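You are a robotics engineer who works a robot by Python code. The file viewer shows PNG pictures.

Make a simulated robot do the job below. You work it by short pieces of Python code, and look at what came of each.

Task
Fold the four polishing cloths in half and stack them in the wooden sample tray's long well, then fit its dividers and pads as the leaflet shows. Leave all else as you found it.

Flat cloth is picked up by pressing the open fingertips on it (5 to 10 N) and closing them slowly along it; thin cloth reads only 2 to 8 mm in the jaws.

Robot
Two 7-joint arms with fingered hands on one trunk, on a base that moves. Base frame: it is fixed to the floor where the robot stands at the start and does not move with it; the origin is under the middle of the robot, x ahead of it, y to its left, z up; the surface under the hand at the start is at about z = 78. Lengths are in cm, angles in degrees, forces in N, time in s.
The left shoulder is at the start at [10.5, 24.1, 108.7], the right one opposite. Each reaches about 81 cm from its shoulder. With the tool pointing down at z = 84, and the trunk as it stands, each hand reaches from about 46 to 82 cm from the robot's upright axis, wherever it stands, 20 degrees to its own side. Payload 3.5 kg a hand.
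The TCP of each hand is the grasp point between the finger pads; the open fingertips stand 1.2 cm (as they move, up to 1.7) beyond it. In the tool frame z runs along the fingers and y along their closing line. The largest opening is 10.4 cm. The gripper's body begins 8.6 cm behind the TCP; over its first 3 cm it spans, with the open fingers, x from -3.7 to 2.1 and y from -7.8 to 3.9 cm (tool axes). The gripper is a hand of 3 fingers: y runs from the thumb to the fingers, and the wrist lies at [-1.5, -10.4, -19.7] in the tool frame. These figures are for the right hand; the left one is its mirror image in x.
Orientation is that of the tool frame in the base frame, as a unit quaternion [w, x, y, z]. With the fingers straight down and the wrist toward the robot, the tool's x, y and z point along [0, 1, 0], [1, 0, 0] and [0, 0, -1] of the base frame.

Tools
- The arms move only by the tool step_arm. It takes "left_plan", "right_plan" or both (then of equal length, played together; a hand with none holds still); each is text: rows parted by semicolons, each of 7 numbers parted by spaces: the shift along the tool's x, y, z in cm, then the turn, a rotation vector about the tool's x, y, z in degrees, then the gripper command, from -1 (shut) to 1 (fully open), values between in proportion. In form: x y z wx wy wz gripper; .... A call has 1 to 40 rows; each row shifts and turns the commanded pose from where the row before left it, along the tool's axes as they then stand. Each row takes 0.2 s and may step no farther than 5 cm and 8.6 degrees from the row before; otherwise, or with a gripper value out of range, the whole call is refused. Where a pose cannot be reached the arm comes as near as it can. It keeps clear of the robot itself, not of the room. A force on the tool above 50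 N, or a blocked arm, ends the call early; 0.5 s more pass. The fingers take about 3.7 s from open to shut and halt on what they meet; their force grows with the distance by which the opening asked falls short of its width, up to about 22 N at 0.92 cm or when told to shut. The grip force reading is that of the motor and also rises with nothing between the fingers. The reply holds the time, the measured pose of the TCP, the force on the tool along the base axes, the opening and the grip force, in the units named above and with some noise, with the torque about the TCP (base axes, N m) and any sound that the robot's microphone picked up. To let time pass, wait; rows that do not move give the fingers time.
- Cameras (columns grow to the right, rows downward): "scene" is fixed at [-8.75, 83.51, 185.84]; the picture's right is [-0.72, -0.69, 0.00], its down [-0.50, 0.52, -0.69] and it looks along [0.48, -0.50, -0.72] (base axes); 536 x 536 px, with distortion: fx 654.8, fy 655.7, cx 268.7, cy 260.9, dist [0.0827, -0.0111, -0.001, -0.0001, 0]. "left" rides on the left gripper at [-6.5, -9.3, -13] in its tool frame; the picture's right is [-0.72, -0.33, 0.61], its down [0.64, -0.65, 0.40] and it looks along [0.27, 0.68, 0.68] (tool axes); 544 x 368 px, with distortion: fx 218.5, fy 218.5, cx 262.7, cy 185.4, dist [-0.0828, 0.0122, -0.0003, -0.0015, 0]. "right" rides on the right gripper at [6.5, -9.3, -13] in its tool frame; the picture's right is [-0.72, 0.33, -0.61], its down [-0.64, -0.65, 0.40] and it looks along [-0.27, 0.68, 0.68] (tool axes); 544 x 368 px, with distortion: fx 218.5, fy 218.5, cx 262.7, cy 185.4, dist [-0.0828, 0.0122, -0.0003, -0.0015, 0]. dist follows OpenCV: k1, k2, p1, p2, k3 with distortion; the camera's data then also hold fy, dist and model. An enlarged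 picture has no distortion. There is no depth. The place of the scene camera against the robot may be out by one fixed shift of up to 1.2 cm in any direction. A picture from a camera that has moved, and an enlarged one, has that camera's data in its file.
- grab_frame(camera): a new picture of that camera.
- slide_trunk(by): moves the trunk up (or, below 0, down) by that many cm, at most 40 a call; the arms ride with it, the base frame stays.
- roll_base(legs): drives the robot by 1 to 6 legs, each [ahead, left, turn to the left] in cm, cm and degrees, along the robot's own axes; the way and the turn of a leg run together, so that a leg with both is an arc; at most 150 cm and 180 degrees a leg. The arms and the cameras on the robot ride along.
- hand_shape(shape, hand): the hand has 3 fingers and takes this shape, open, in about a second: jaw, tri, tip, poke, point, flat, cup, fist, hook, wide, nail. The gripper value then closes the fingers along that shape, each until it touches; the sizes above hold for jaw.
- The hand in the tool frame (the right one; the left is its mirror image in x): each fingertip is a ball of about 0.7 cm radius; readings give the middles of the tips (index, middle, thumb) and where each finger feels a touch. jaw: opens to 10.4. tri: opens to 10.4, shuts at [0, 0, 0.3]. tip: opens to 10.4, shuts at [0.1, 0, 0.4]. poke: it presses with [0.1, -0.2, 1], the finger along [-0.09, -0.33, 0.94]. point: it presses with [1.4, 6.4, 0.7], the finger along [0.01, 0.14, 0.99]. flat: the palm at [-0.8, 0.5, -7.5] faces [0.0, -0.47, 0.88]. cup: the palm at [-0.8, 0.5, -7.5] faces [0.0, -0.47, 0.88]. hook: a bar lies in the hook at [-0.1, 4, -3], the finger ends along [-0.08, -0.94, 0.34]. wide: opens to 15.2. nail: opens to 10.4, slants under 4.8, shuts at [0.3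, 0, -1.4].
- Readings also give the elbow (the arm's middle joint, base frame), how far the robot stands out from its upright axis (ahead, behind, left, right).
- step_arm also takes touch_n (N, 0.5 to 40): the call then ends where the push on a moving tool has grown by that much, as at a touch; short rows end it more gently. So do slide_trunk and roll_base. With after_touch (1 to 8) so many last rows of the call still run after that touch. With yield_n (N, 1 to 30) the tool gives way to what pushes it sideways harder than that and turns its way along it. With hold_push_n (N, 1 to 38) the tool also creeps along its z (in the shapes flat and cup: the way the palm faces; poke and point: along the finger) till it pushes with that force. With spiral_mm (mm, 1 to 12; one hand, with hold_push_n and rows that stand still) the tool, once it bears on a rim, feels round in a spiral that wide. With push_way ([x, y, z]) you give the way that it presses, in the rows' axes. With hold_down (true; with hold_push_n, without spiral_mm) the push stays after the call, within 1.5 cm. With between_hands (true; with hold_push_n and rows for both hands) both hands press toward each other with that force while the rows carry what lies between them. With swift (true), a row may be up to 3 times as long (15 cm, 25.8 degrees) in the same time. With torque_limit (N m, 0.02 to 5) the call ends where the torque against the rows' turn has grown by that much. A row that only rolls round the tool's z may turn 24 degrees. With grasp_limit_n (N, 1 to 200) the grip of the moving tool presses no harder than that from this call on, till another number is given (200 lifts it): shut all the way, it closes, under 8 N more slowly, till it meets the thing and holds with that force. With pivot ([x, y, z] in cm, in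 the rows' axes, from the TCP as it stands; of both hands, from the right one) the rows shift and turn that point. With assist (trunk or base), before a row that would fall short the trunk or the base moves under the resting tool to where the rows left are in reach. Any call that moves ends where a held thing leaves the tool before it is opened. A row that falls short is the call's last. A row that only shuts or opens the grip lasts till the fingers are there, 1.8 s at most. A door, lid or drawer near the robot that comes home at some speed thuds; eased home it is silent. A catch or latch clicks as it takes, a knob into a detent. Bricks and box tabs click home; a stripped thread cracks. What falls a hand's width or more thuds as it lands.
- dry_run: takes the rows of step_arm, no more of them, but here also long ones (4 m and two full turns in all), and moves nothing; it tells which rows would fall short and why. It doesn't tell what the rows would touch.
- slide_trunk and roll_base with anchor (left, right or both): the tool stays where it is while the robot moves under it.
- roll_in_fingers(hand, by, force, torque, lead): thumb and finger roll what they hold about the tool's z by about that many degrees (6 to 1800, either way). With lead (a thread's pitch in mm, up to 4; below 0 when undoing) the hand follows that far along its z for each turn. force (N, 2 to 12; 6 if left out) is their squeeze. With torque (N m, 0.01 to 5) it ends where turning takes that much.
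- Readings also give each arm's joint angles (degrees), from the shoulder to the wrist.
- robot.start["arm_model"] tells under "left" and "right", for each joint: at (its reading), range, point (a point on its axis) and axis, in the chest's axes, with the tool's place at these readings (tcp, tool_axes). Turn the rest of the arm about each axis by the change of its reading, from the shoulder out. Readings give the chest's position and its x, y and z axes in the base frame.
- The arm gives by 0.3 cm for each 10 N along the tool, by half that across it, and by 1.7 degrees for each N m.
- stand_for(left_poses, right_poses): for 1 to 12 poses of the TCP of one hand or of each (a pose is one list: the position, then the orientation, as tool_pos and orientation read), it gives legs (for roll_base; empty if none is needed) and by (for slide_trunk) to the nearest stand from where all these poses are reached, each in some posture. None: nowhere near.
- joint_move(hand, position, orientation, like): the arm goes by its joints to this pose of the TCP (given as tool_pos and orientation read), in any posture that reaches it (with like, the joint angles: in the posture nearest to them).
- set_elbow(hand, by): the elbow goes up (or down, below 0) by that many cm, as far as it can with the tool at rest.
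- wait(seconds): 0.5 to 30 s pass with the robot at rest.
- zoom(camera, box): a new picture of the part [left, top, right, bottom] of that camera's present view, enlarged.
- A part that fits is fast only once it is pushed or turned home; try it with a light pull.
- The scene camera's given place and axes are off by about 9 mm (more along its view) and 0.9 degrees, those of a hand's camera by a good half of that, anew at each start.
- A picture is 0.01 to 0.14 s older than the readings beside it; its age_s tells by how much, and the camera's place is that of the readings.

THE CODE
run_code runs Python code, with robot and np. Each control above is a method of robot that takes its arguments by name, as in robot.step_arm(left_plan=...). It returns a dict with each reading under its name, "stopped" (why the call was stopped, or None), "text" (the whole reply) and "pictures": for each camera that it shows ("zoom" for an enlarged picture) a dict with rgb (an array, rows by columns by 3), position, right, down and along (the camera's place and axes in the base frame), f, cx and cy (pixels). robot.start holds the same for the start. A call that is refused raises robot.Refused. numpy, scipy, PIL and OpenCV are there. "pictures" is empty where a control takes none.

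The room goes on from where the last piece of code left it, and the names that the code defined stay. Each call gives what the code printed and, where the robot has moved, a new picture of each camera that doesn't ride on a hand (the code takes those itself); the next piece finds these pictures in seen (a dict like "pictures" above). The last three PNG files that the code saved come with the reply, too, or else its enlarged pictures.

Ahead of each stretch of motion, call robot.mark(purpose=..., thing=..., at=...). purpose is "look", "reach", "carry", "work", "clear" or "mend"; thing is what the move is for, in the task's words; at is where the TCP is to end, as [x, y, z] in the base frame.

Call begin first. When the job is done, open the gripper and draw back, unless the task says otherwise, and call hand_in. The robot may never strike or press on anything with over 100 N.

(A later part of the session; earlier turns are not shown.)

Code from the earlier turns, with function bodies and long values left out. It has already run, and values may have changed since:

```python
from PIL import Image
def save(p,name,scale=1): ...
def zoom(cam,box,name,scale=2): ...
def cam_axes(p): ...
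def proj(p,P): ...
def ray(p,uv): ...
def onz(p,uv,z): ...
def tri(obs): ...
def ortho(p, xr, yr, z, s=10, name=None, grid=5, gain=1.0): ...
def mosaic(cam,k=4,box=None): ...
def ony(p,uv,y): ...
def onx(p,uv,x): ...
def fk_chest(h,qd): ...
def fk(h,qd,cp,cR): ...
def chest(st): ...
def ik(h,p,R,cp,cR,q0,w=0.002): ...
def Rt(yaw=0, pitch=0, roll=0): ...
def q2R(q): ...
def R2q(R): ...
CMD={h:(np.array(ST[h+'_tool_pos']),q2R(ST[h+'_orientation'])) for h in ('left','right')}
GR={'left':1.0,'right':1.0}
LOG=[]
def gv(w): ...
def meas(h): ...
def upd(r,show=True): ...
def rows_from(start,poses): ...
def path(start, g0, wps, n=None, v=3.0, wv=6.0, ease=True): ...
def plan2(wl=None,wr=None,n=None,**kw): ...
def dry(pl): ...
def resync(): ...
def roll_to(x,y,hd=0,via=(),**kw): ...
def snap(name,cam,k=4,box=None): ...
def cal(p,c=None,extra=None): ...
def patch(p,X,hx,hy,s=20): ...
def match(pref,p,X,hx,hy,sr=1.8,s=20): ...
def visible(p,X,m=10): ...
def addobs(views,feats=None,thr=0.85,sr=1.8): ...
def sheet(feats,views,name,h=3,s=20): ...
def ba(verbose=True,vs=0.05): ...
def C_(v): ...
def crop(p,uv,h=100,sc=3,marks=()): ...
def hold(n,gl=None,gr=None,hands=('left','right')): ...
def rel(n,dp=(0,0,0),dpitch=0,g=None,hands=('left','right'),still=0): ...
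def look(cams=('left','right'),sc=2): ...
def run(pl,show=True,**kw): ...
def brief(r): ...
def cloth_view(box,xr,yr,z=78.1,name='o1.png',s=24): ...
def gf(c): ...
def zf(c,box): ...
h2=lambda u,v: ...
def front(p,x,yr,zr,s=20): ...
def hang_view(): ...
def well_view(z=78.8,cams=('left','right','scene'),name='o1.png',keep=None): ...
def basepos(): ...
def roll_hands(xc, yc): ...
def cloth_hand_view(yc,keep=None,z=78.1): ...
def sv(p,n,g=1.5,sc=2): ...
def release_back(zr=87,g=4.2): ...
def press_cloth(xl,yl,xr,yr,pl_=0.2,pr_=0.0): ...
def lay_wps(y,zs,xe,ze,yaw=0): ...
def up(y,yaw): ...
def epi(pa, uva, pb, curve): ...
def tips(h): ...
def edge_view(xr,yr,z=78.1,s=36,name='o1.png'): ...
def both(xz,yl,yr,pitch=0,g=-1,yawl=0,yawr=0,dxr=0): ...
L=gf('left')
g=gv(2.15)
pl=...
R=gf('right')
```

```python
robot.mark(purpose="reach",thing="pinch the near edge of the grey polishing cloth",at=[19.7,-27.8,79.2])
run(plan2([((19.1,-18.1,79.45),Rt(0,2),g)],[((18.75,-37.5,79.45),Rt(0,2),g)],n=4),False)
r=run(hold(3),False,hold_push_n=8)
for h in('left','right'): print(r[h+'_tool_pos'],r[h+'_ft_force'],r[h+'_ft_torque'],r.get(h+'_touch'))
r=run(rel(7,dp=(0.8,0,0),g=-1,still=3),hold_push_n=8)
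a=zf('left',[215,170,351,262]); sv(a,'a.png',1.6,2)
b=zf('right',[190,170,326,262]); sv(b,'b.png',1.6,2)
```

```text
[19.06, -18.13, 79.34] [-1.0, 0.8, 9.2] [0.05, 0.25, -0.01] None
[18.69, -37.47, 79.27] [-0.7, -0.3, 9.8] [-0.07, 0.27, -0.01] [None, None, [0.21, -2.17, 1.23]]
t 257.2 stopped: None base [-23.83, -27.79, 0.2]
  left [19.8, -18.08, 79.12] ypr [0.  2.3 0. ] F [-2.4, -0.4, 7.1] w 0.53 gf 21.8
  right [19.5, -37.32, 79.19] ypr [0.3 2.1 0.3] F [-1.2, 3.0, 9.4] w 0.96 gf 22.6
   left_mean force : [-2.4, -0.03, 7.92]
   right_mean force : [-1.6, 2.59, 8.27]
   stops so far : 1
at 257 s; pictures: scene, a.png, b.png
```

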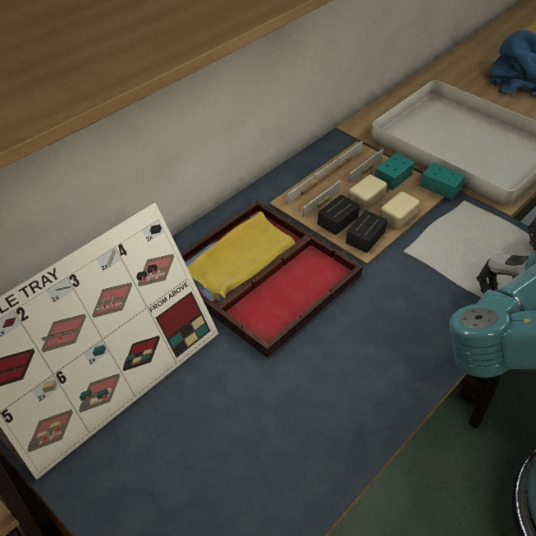

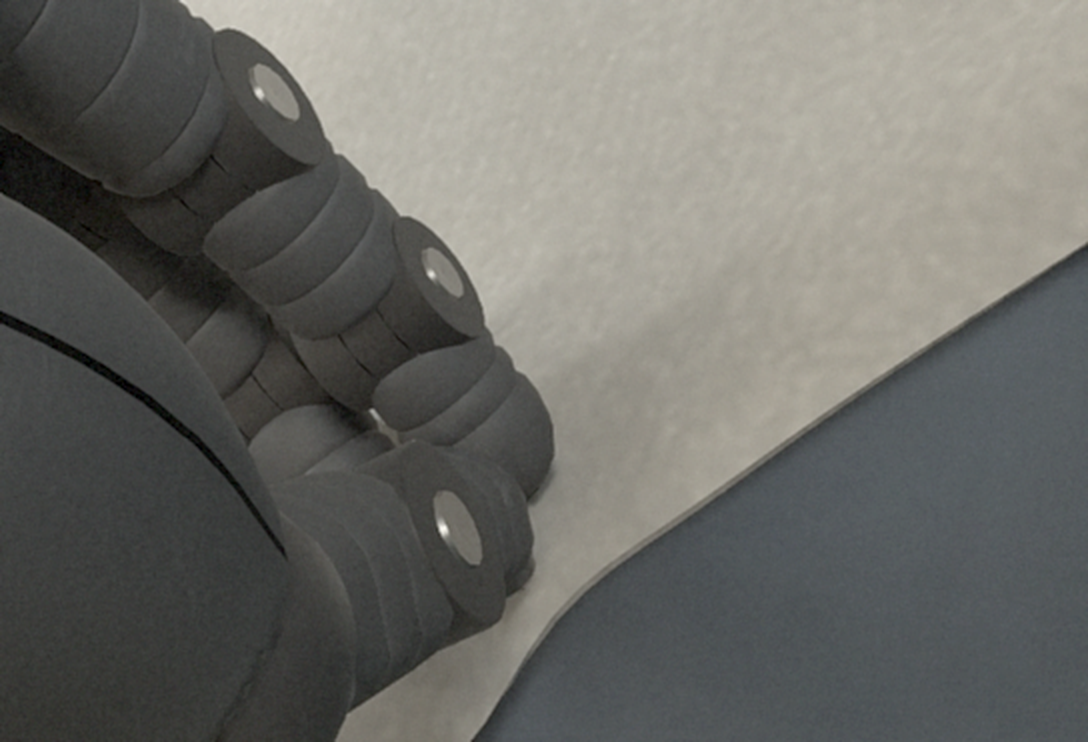

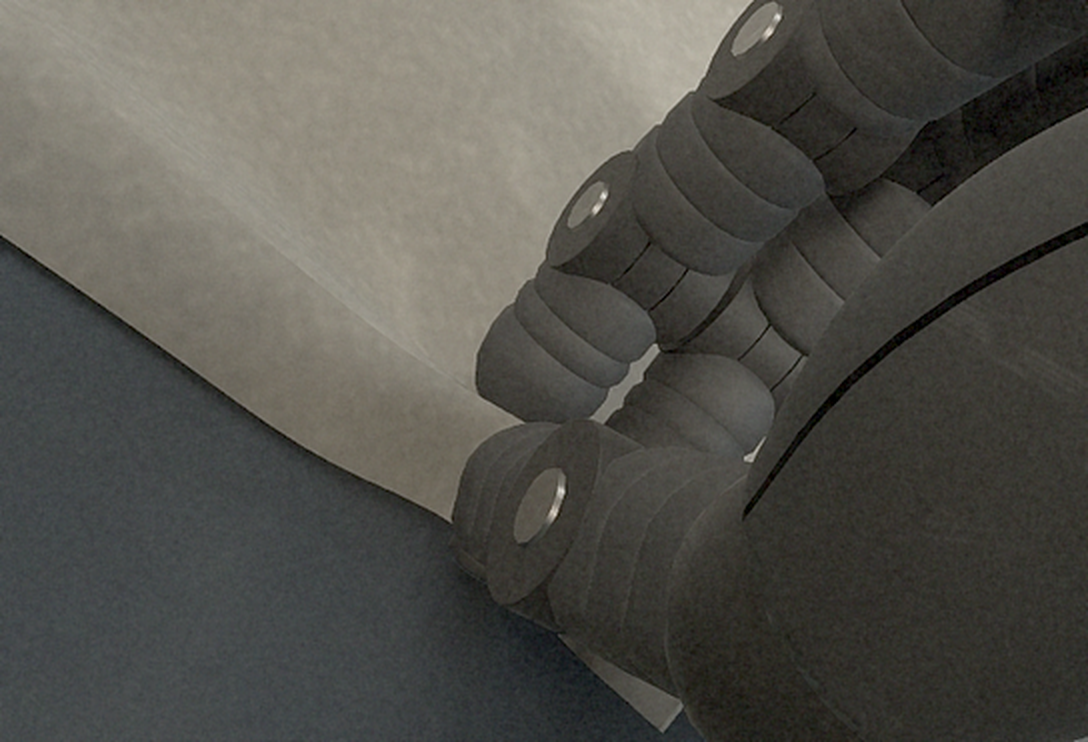

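```python
r=run(rel(3,dp=(0,0,1.6)))
a=zf('left',[215,150,385,265]); sv(a,'a.png',1.6,2)
b=zf('right',[160,150,330,265]); sv(b,'b.png',1.6,2)
```

```text
t 258.3 stopped: stopped in row 3 (left hand): the held thing left the tool; the commanded pose is now the measured one base [-23.83, -27.79, 0.2]
  left [19.89, -18.07, 80.49] ypr [0.  2.1 0. ] F [0.1, -0.1, -0.1] w 0.0 gf 5.1
  right [19.51, -37.54, 80.45] ypr [ 0.2  1.8 -0. ] F [0.2, 0.7, 0.1] w 0.79 gf 22.3
   stops so far : 1
   stopped in row 3 (left hand) : the held thing left the tool; the commanded pose is now the measured one
at 259 s; pictures: scene, a.png, b.png
```

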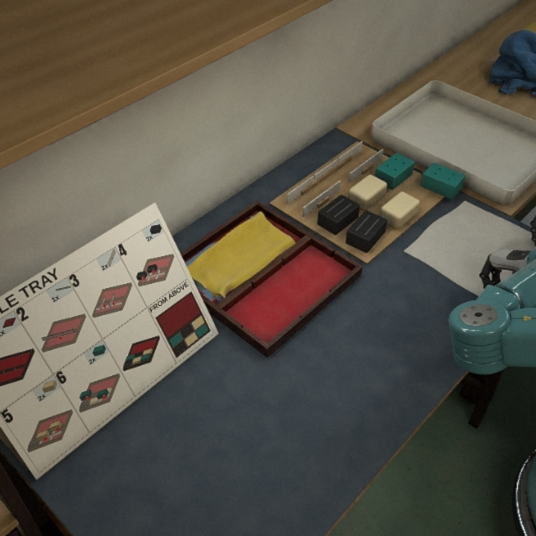

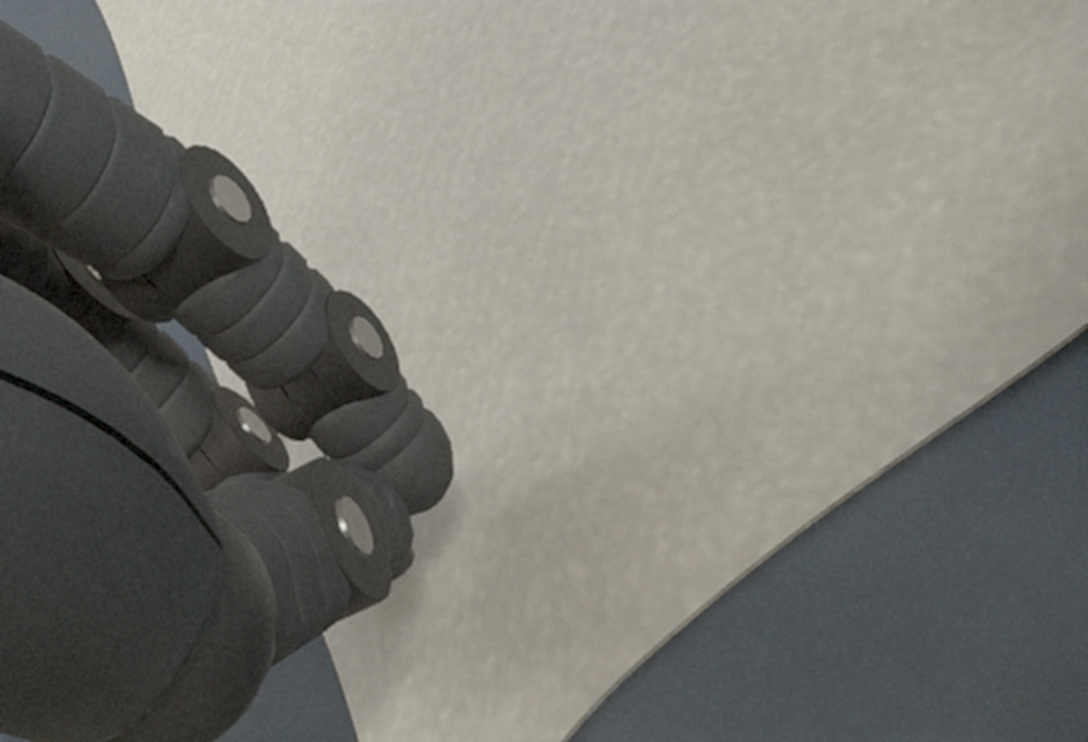

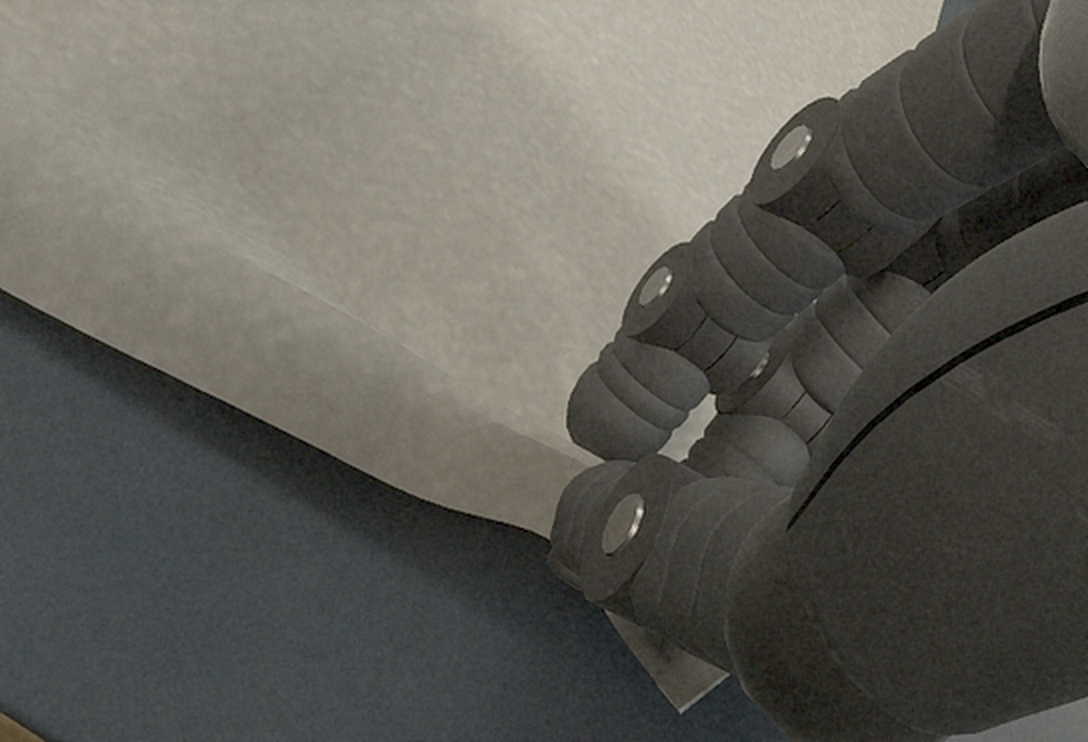

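```python
robot.mark(purpose="mend",thing="pinch the grey polishing cloth's edge again with the left hand",at=[19.3,-18.1,79.3])
L=gf('left')
im=ortho(zf('left',[230,170,400,368]),(13,24),(-24,-13),78.1,60,'o1.png',grid=1,gain=1.2)
g=gv(2.15)
run(plan2([((19.2,-18.1,80.6),Rt(0,0.6),g)],None,n=5))
edge_view((13,24),(-43,-13),s=35,name='o2.png')
print([np.round(t,2) for h in('left',) for t in tips(h)])
```

```text
t 260.1 stopped: None base [-23.83, -27.79, 0.2]
  left [19.25, -18.11, 80.66] ypr [0.  0.6 0. ] F [0.3, 0.1, 0.3] w 2.05 gf 0.1
  right [19.52, -37.54, 80.46] ypr [0.2 1.9 0.1] F [0.2, 0.6, 0.2] w 0.73 gf 22.0
   stops so far : 1
[array([ 21.05, -18.72,  80.27]), array([ 20.95, -16.98,  80.33]), array([ 17.47, -18.1 ,  80.29])]
at 260 s; pictures: scene, o1.png, o2.png
```

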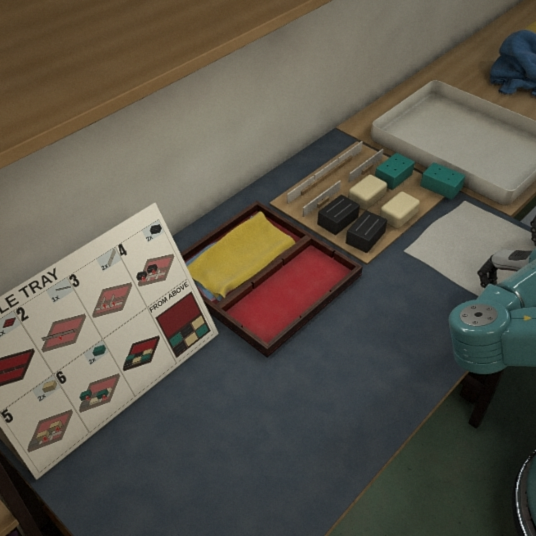

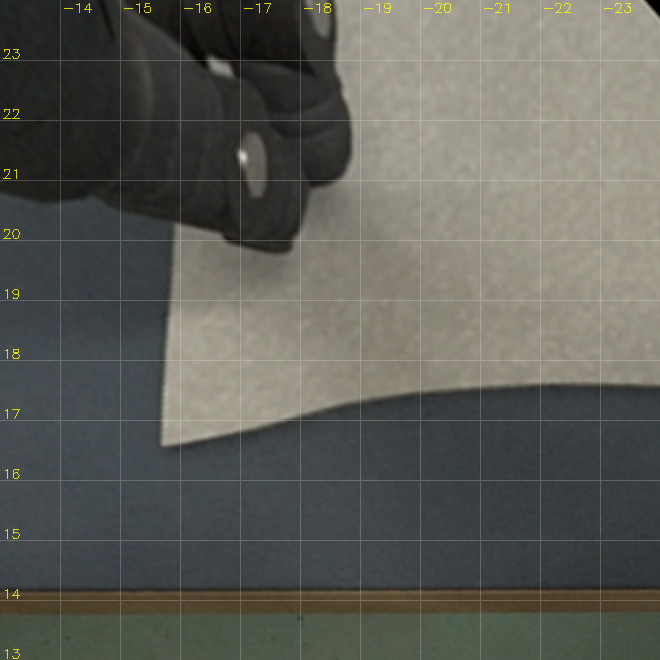

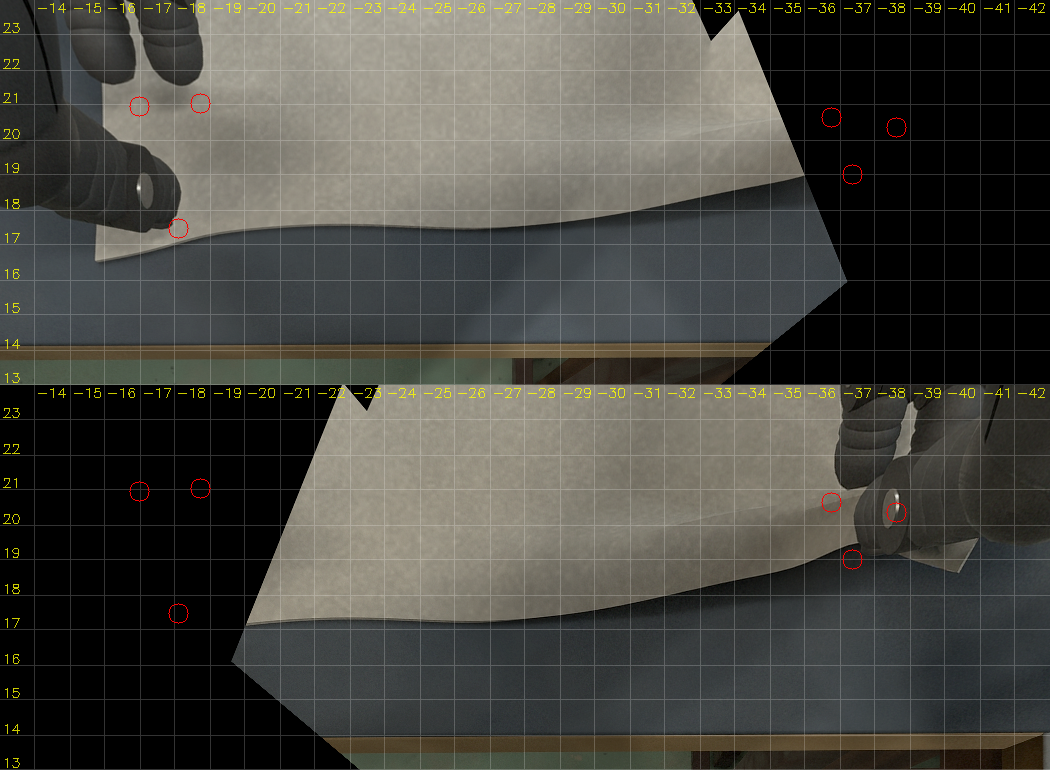

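```python
run(plan2([((19.1,-18.1,79.45),Rt(0,0.6),g)],None,n=3),False)
r=run(hold(3,hands=('left',)),False,hold_push_n=8)
for h in('left',): print(r[h+'_tool_pos'],r[h+'_ft_force'],r[h+'_ft_torque'],r.get(h+'_touch'),r[h+'_fingertips'])
```

```text
[19.15, -18.14, 79.3] [-0.3, 0.3, 9.9] [0.01, 0.13, 0.01] None [[-0.61, 1.8, 0.41], [1.13, 1.7, 0.35], [0.01, -1.78, 0.35]]
at 262 s; pictures: scene
```

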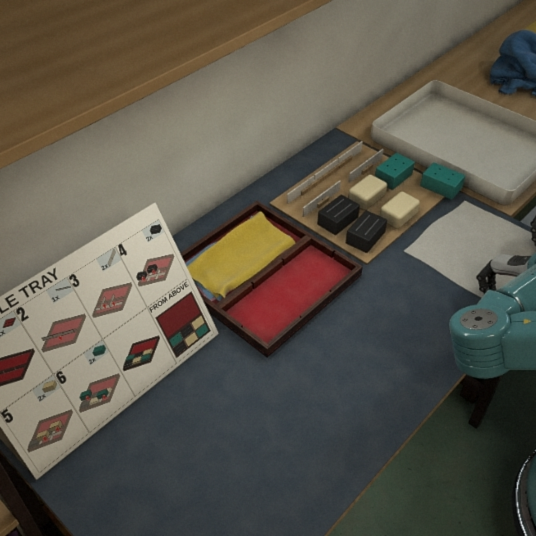

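```python
r=run(rel(7,dp=(0.5,0,0),g=-1,still=3,hands=('left',)),hold_push_n=8)
a=zf('left',[215,170,351,262]); sv(a,'a.png',1.6,2)
```

```text
t 264.2 stopped: stopped in row 7 (left hand): the held thing left the tool; the commanded pose is now the measured one base [-23.83, -27.79, 0.2]
  left [19.62, -18.09, 79.31] ypr [ 0.2  1.1 -0.1] F [0.1, 0.6, 6.1] w 0.0 gf 0.0
  right [19.49, -37.54, 80.48] ypr [0.2 1.9 0.1] F [-0.1, 0.1, 0.3] w 0.73 gf 22.1
   stops so far : 1
   stopped in row 7 (left hand) : the held thing left the tool; the commanded pose is now the measured one
at 264 s; pictures: scene, a.png
```

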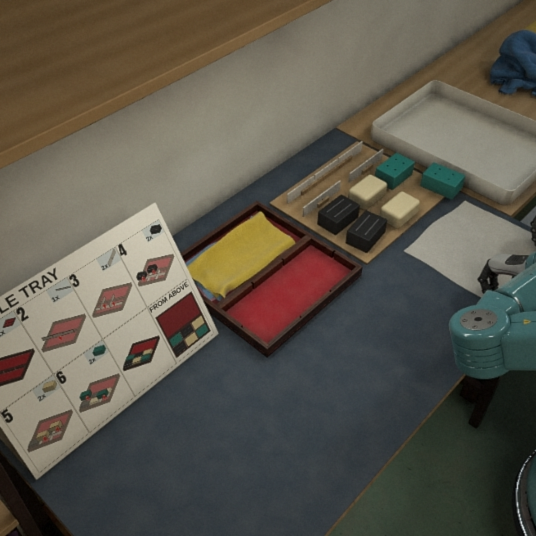

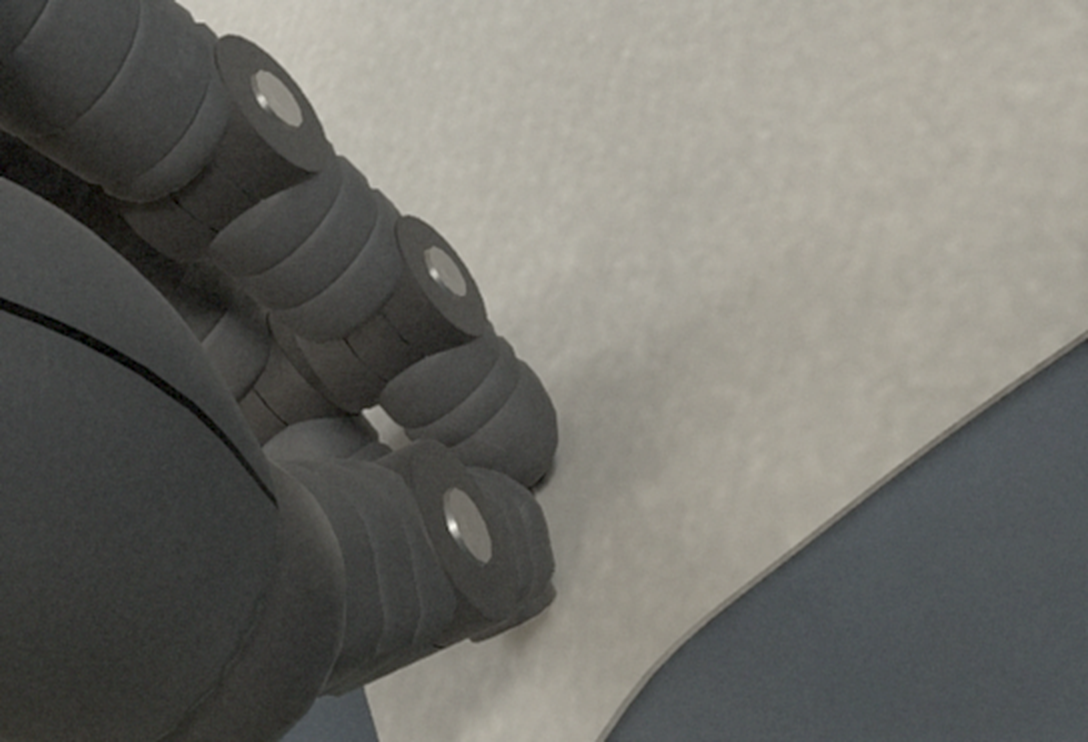

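```python
g=gv(3.5)
GR['left']=gv(0.0)
run(plan2([((19.6,-18.1,80.3),Rt(0,1.2),gv(0.3)),((19.3,-18.1,80.7),Rt(0,1.4),g)],None,n=6))
edge_view((13,24),(-43,-13),s=35,name='o2.png')
print([np.round(t,2) for h in('left',) for t in tips(h)])
```

```text
t 266.1 stopped: None base [-23.83, -27.79, 0.2]
  left [19.26, -18.1, 80.51] ypr [ 0.1  1.1 -0.1] F [0.2, 0.1, 0.0] w 3.14 gf 0.0
  right [19.51, -37.54, 80.46] ypr [0.2 1.9 0.1] F [0.0, 0.0, 0.2] w 0.73 gf 22.3
   stops so far : 1
[array([ 21.68, -18.69,  80.14]), array([ 21.58, -17.06,  80.21]), array([ 16.83, -18.02,  80.16])]
at 266 s; pictures: scene, o2.png
```

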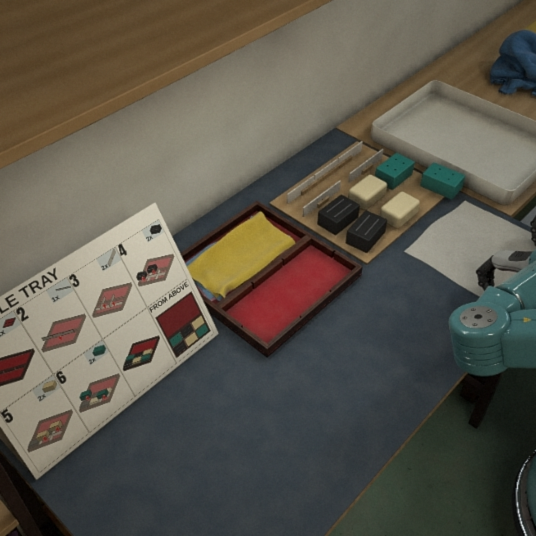

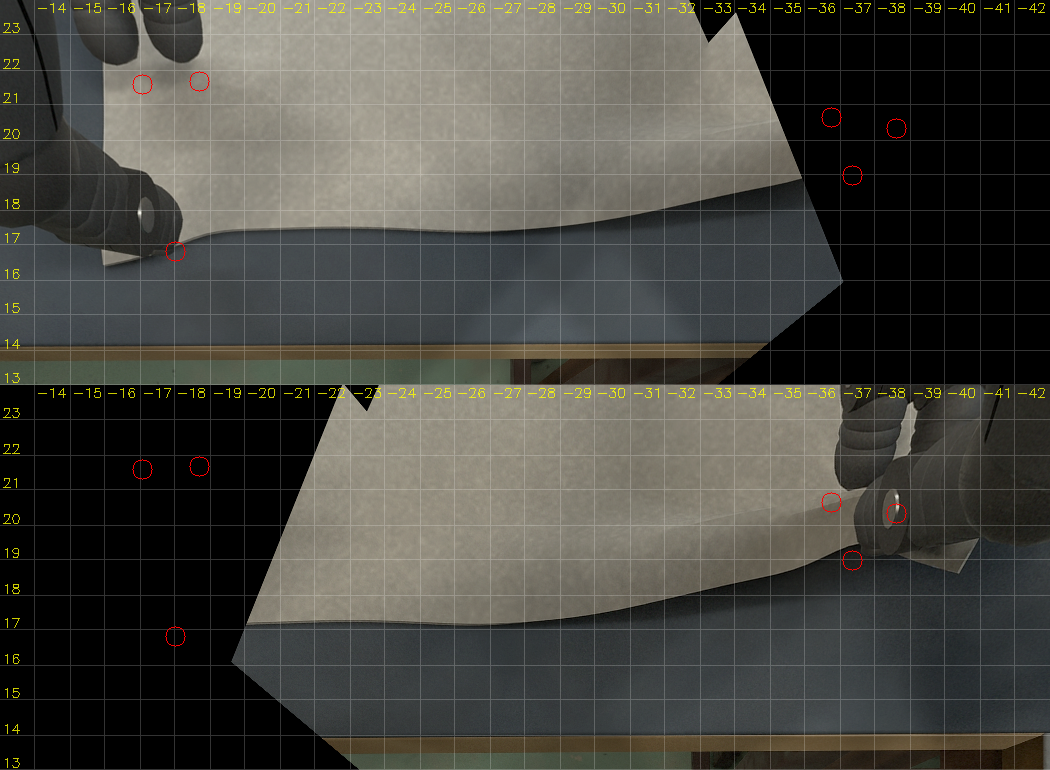

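```python
g=GR['left']
run(plan2([((19.6,-18.1,79.45),Rt(0,1.4),g)],None,n=3),False)
r=run(hold(3,hands=('left',)),False,hold_push_n=9)
for h in('left',): print(r[h+'_tool_pos'],r[h+'_ft_force'],r[h+'_ft_torque'],r.get(h+'_touch'),r[h+'_fingertips'],r[h+'_grip_width'])
r=run(rel(6,dp=(0.4,0,0),g=gv(1.6),hands=('left',)),hold_push_n=9)
for h in('left',): print(r[h+'_ft_torque'],r.get(h+'_touch'),r[h+'_fingertips'])
a=zf('left',[215,170,351,262]); sv(a,'a.png',1.6,2)
```

```text
[19.64, -18.16, 79.3] [-0.7, 0.7, 11.1] [0.02, 0.32, -0.03] [None, None, [-0.29, -2.8, 1.22]] [[-0.59, 2.41, 0.42], [1.04, 2.32, 0.34], [0.0, -2.47, 0.22]] 3.53
t 270.4 stopped: None base [-23.83, -27.79, 0.2]
  left [20.21, -18.14, 79.1] ypr [-0.2  1.9  0. ] F [1.4, -0.5, 7.4] w 1.62 gf 4.4
  right [19.5, -37.55, 80.47] ypr [0.2 1.9 0.1] F [-0.2, 0.5, -0.1] w 0.73 gf 21.9
   left_touch : [None, None, [-0.4, -0.95, 1.0]]
   stops so far : 1
[0.01, -0.12, -0.01] [None, None, [-0.4, -0.95, 1.0]] [[-0.53, 1.03, 0.25], [1.06, 1.5, 0.18], [-0.09, -0.68, 0.01]]
at 270 s; pictures: scene, a.png
```

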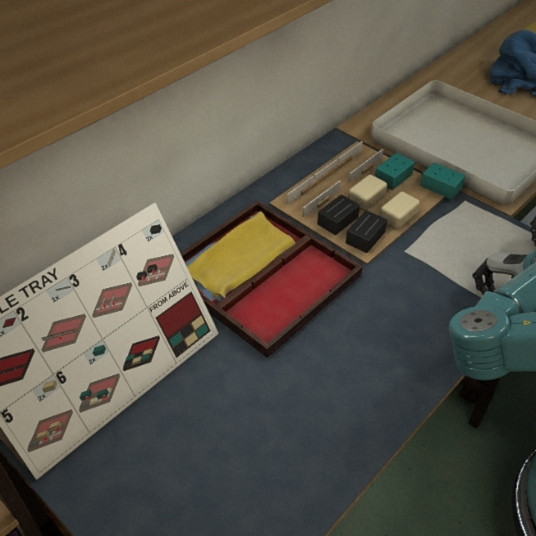

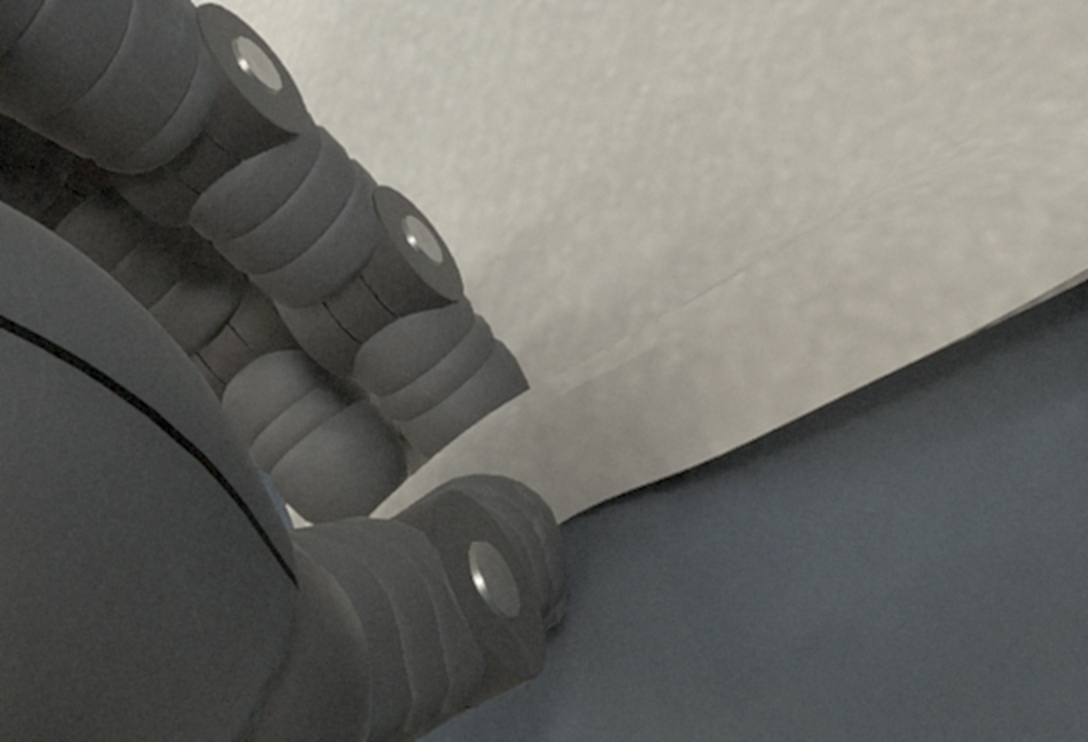

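```python
r=run(rel(4,g=-1,still=2,hands=('left',)),hold_push_n=6)
robot.mark(purpose="carry",thing="grey polishing cloth",at=[33,-27.8,106])
yl,yr=-18.2,-37.45
WL=[((20.2,yl,81.5),Rt(0,1),-1),((21,yl,85),Rt(0,0),-1)]
WR=[((19.8,yr,81.9),Rt(0,1),-1),((21,yr,85),Rt(0,0),-1)]
r=run(plan2(WL,WR,v=1.3))
L=gf('left');R=gf('right')
sv(L,'l.png',1.3);sv(R,'r.png',1.3)
```

```text
t 272.2 stopped: None base [-23.83, -27.79, 0.2]
  left [20.14, -18.1, 79.19] ypr [0.  1.9 0. ] F [0.0, 0.8, 7.8] w 0.56 gf 22.3
  right [19.49, -37.53, 80.47] ypr [0.2 1.9 0.1] F [-0.2, 0.5, -0.4] w 0.73 gf 21.9
   left_mean force : [0.88, 0.43, 6.98]
   right_mean force : [-0.15, 0.44, -0.15]
   stops so far : 1
t 274.5 stopped: None base [-23.83, -27.79, 0.2]
  left [20.99, -18.17, 84.61] ypr [-0.2 -0.4  0.1] F [0.0, -0.2, 0.0] w 0.36 gf 22.5
  right [21.04, -37.44, 84.99] ypr [0.2 0.4 0.1] F [-0.2, 0.5, -0.5] w 0.73 gf 22.3
   stops so far : 1
at 275 s; pictures: scene, l.png, r.png
```

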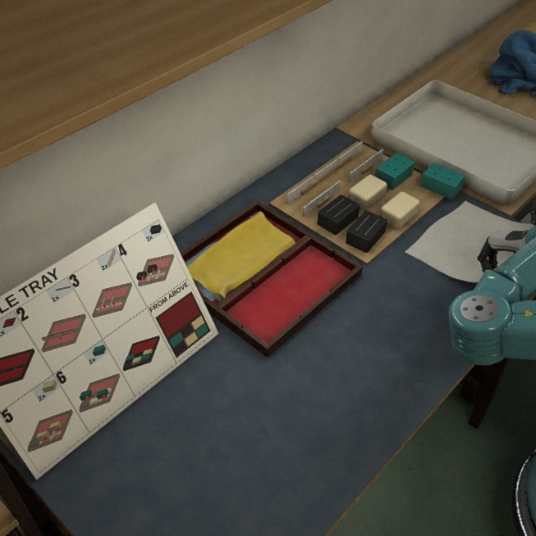

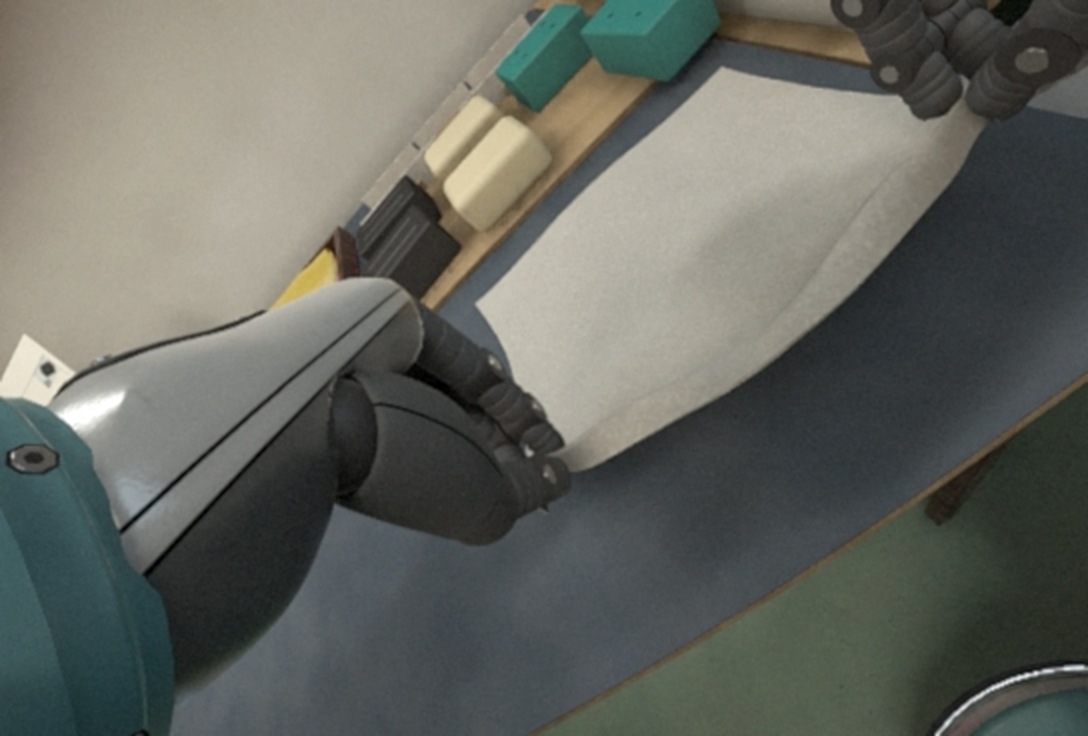

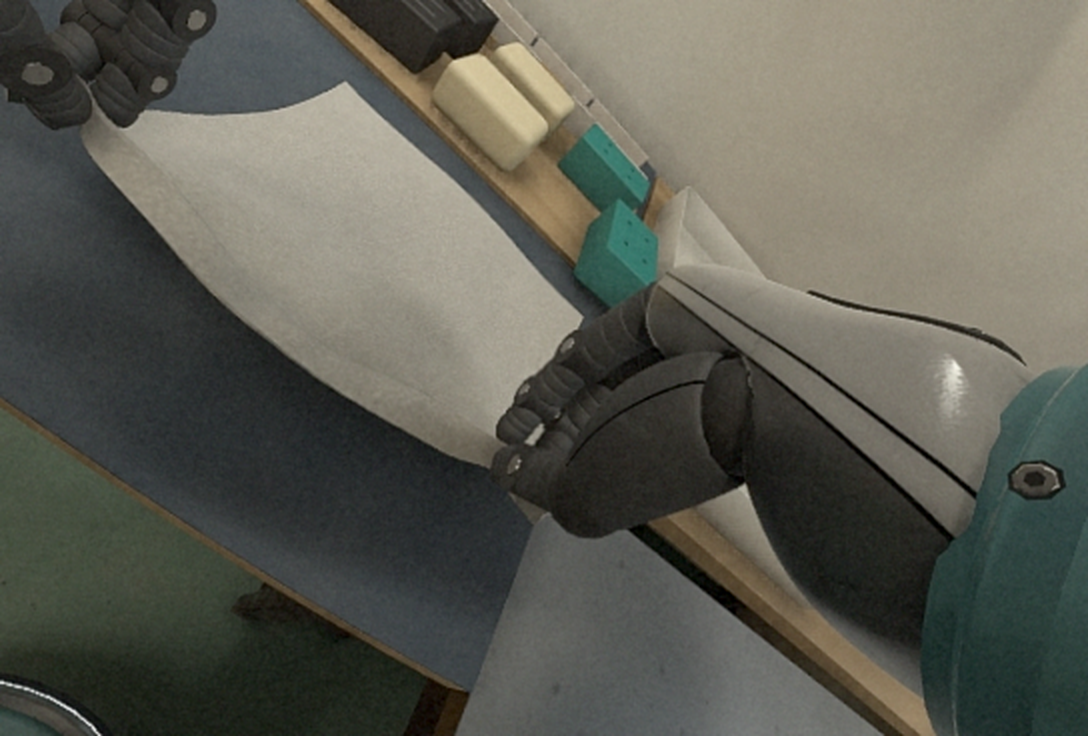

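```python
WL=[((25,yl,92),Rt(0,0),-1),((30,yl+0.6,100),Rt(0,0),-1),((33,yl+1.5,107.3),Rt(0,0),-1)]
WR=[((25,yr,92),Rt(0,0),-1),((30,yr+0.6,100),Rt(0,0),-1),((33,yr+1.5,107.3),Rt(0,0),-1)]
r=run(plan2(WL,WR,v=2.2))
if not r['stopped']:
    roll_to(-2.4,10.6)
L=gf('left');R=gf('right')
sv(L,'l.png',1.3);sv(R,'r.png',1.3)
x=(CMD['left'][0][0]+CMD['right'][0][0])/2
Image.fromarray(np.hstack([front(p,x,(-5,29),(80,109),18) for p in (L,R)])).save('o1.png')
```

```text
t 278.0 stopped: None base [-23.83, -27.79, 0.2]
  left [33.0, -16.74, 107.32] ypr [-0.2  0.2  0. ] F [-0.2, -0.2, -0.3] w 0.36 gf 22.1
  right [32.92, -35.97, 107.34] ypr [0.2 0.3 0.2] F [0.1, 0.1, -0.3] w 0.73 gf 21.8
   stops so far : 1
t 280.9 stopped: None base [-2.12, 10.8, -0.5]
  left [55.05, 20.74, 107.31] ypr [-1.   0.2  0.1] F [0.2, 0.0, 0.1] w 0.36 gf 22.3
  right [54.69, 1.5, 107.29] ypr [-0.6  0.2  0. ] F [-0.2, 0.4, 0.0] w 0.73 gf 22.3
   stops so far : 1
at 281 s; pictures: scene, l.png, r.png, o1.png
```

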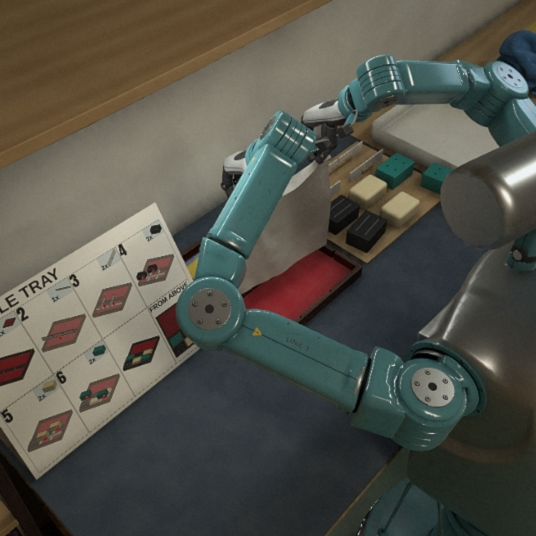

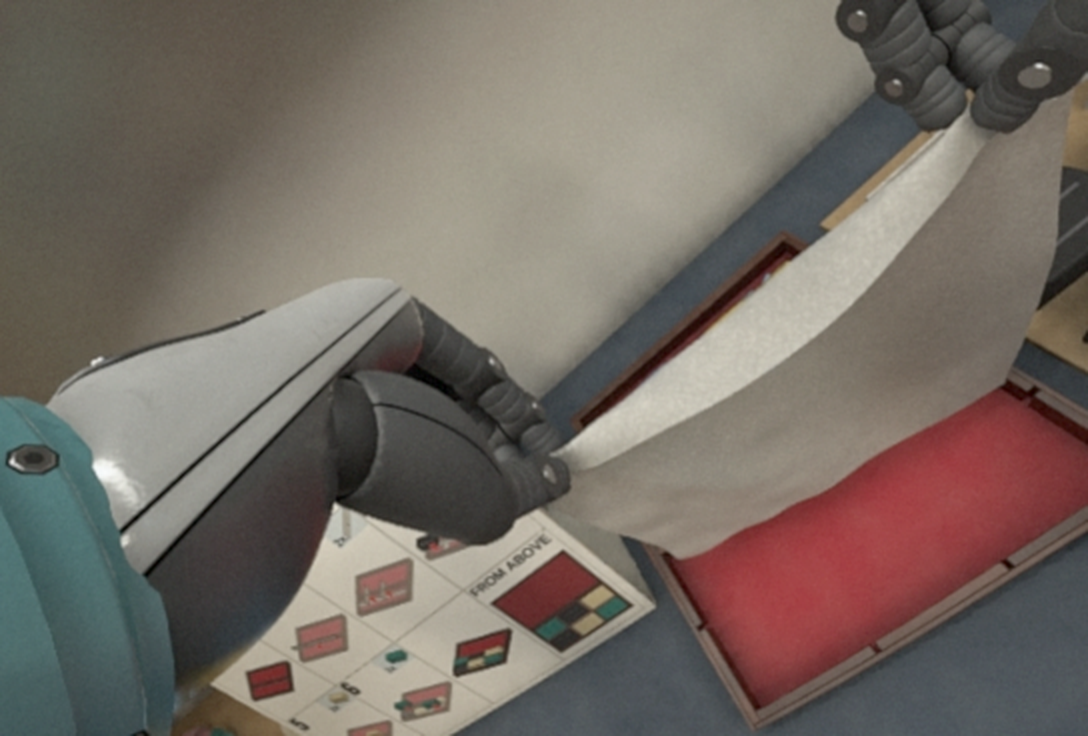

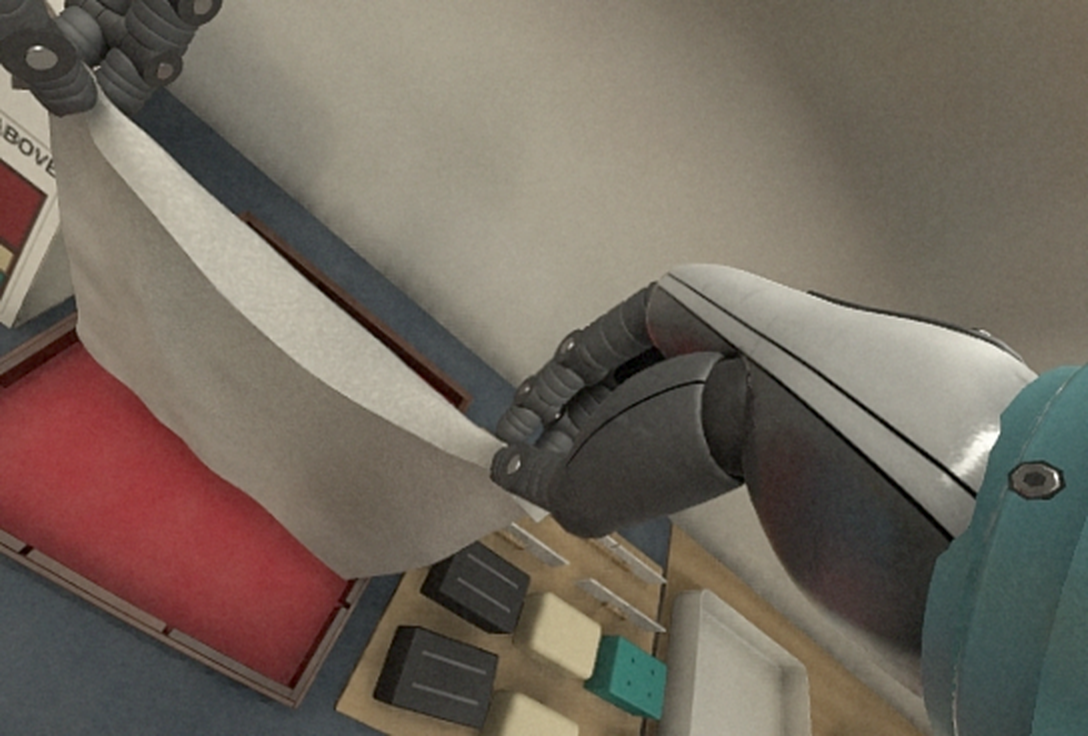

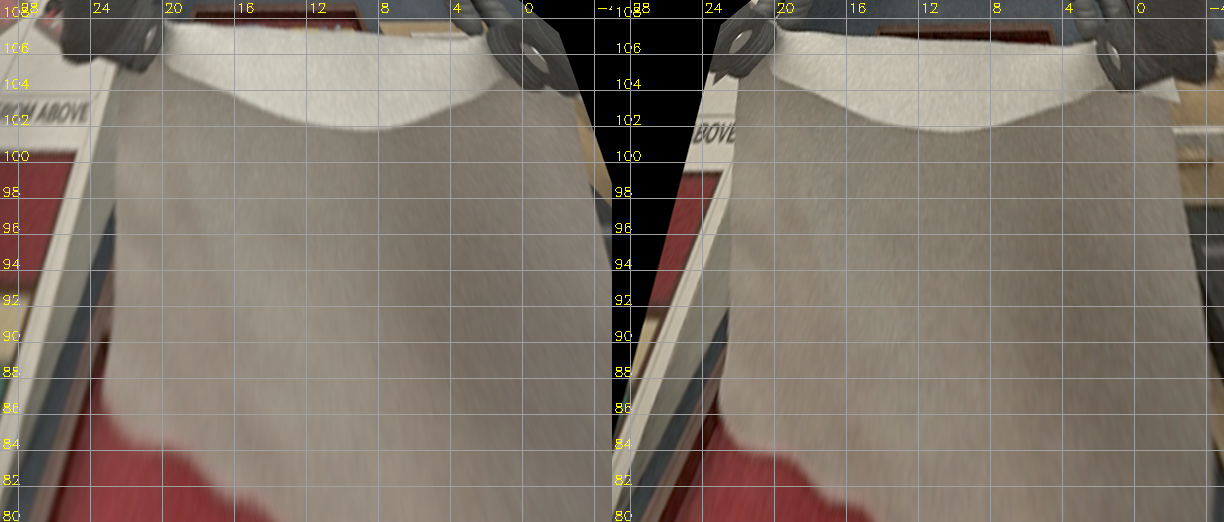

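```python
import time
time.sleep(1.5)
L=gf('left');R=gf('right')
sv(L,'l.png',1.3);sv(R,'r.png',1.3)
Image.fromarray(np.hstack([front(p,x,(-5,29),(80,109),18) for p in (L,R)])).save('o1.png')
```

```text
at 282 s; pictures: l.png, r.png, o1.png
```

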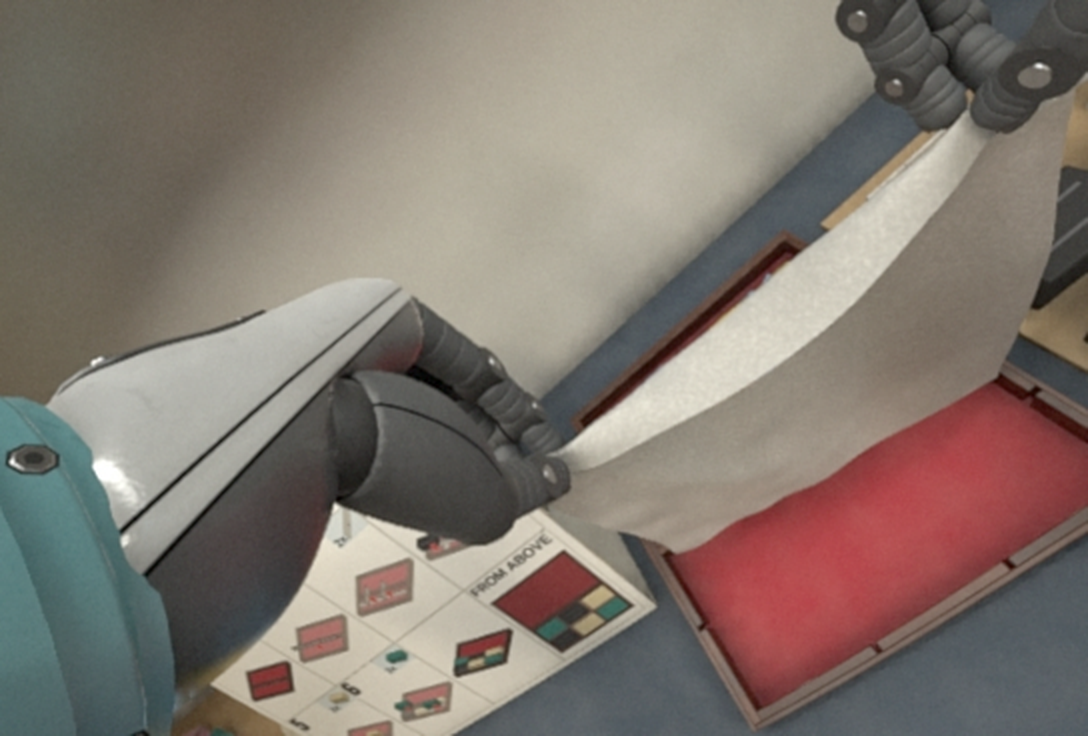

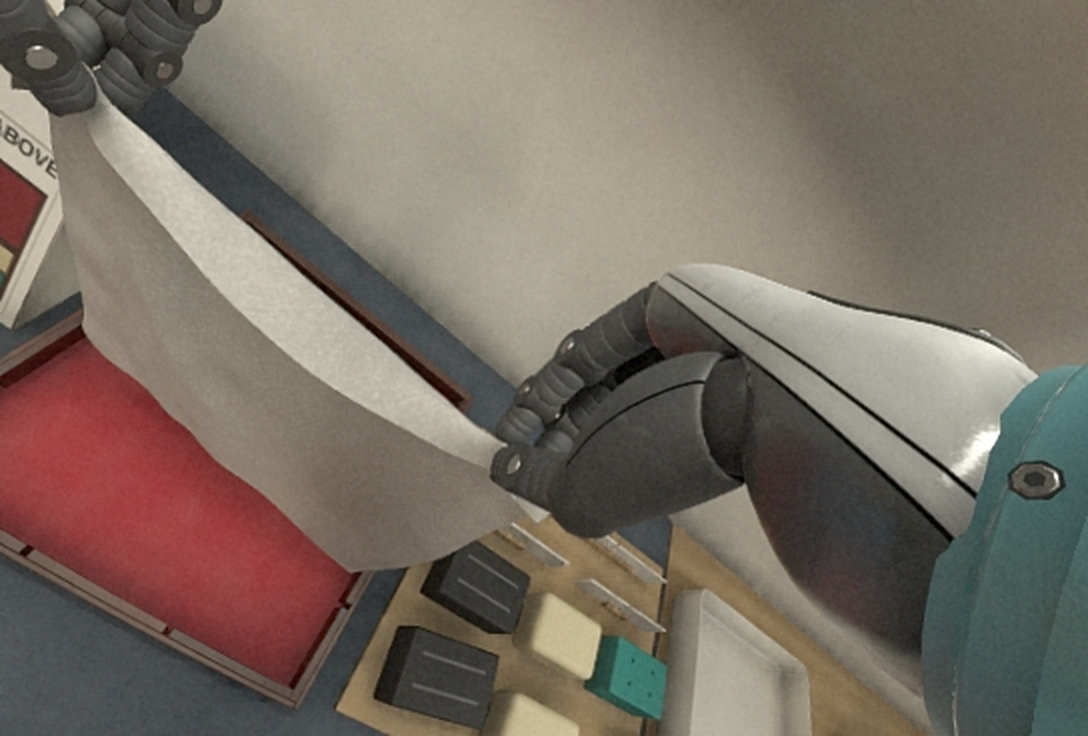

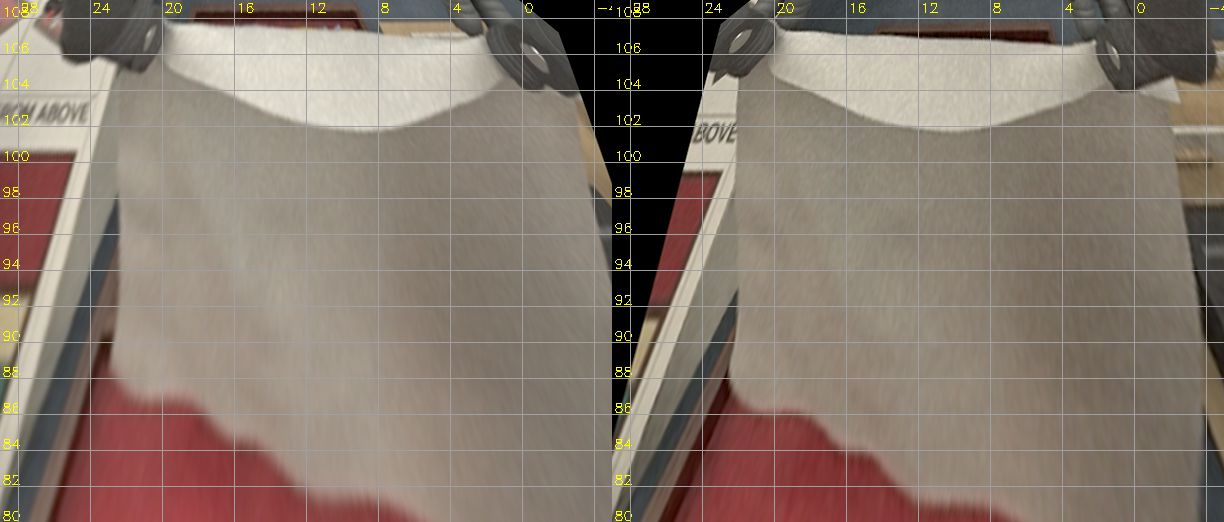

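```python
print(tri([(L,h2(672,552)),(R,h2(85,330))]),tri([(L,h2(1000,373)),(R,h2(352,571))]))
S=zf('scene',[220,160,360,300]); sv(S,'z.png',1.4,2)
```

```text
(array([56.57, 24.59, 82.97]), [0.14, 0.14]) (array([52.62, -0.44, 85.54]), [0.02, 0.02])
at 282 s; pictures: z.png
```

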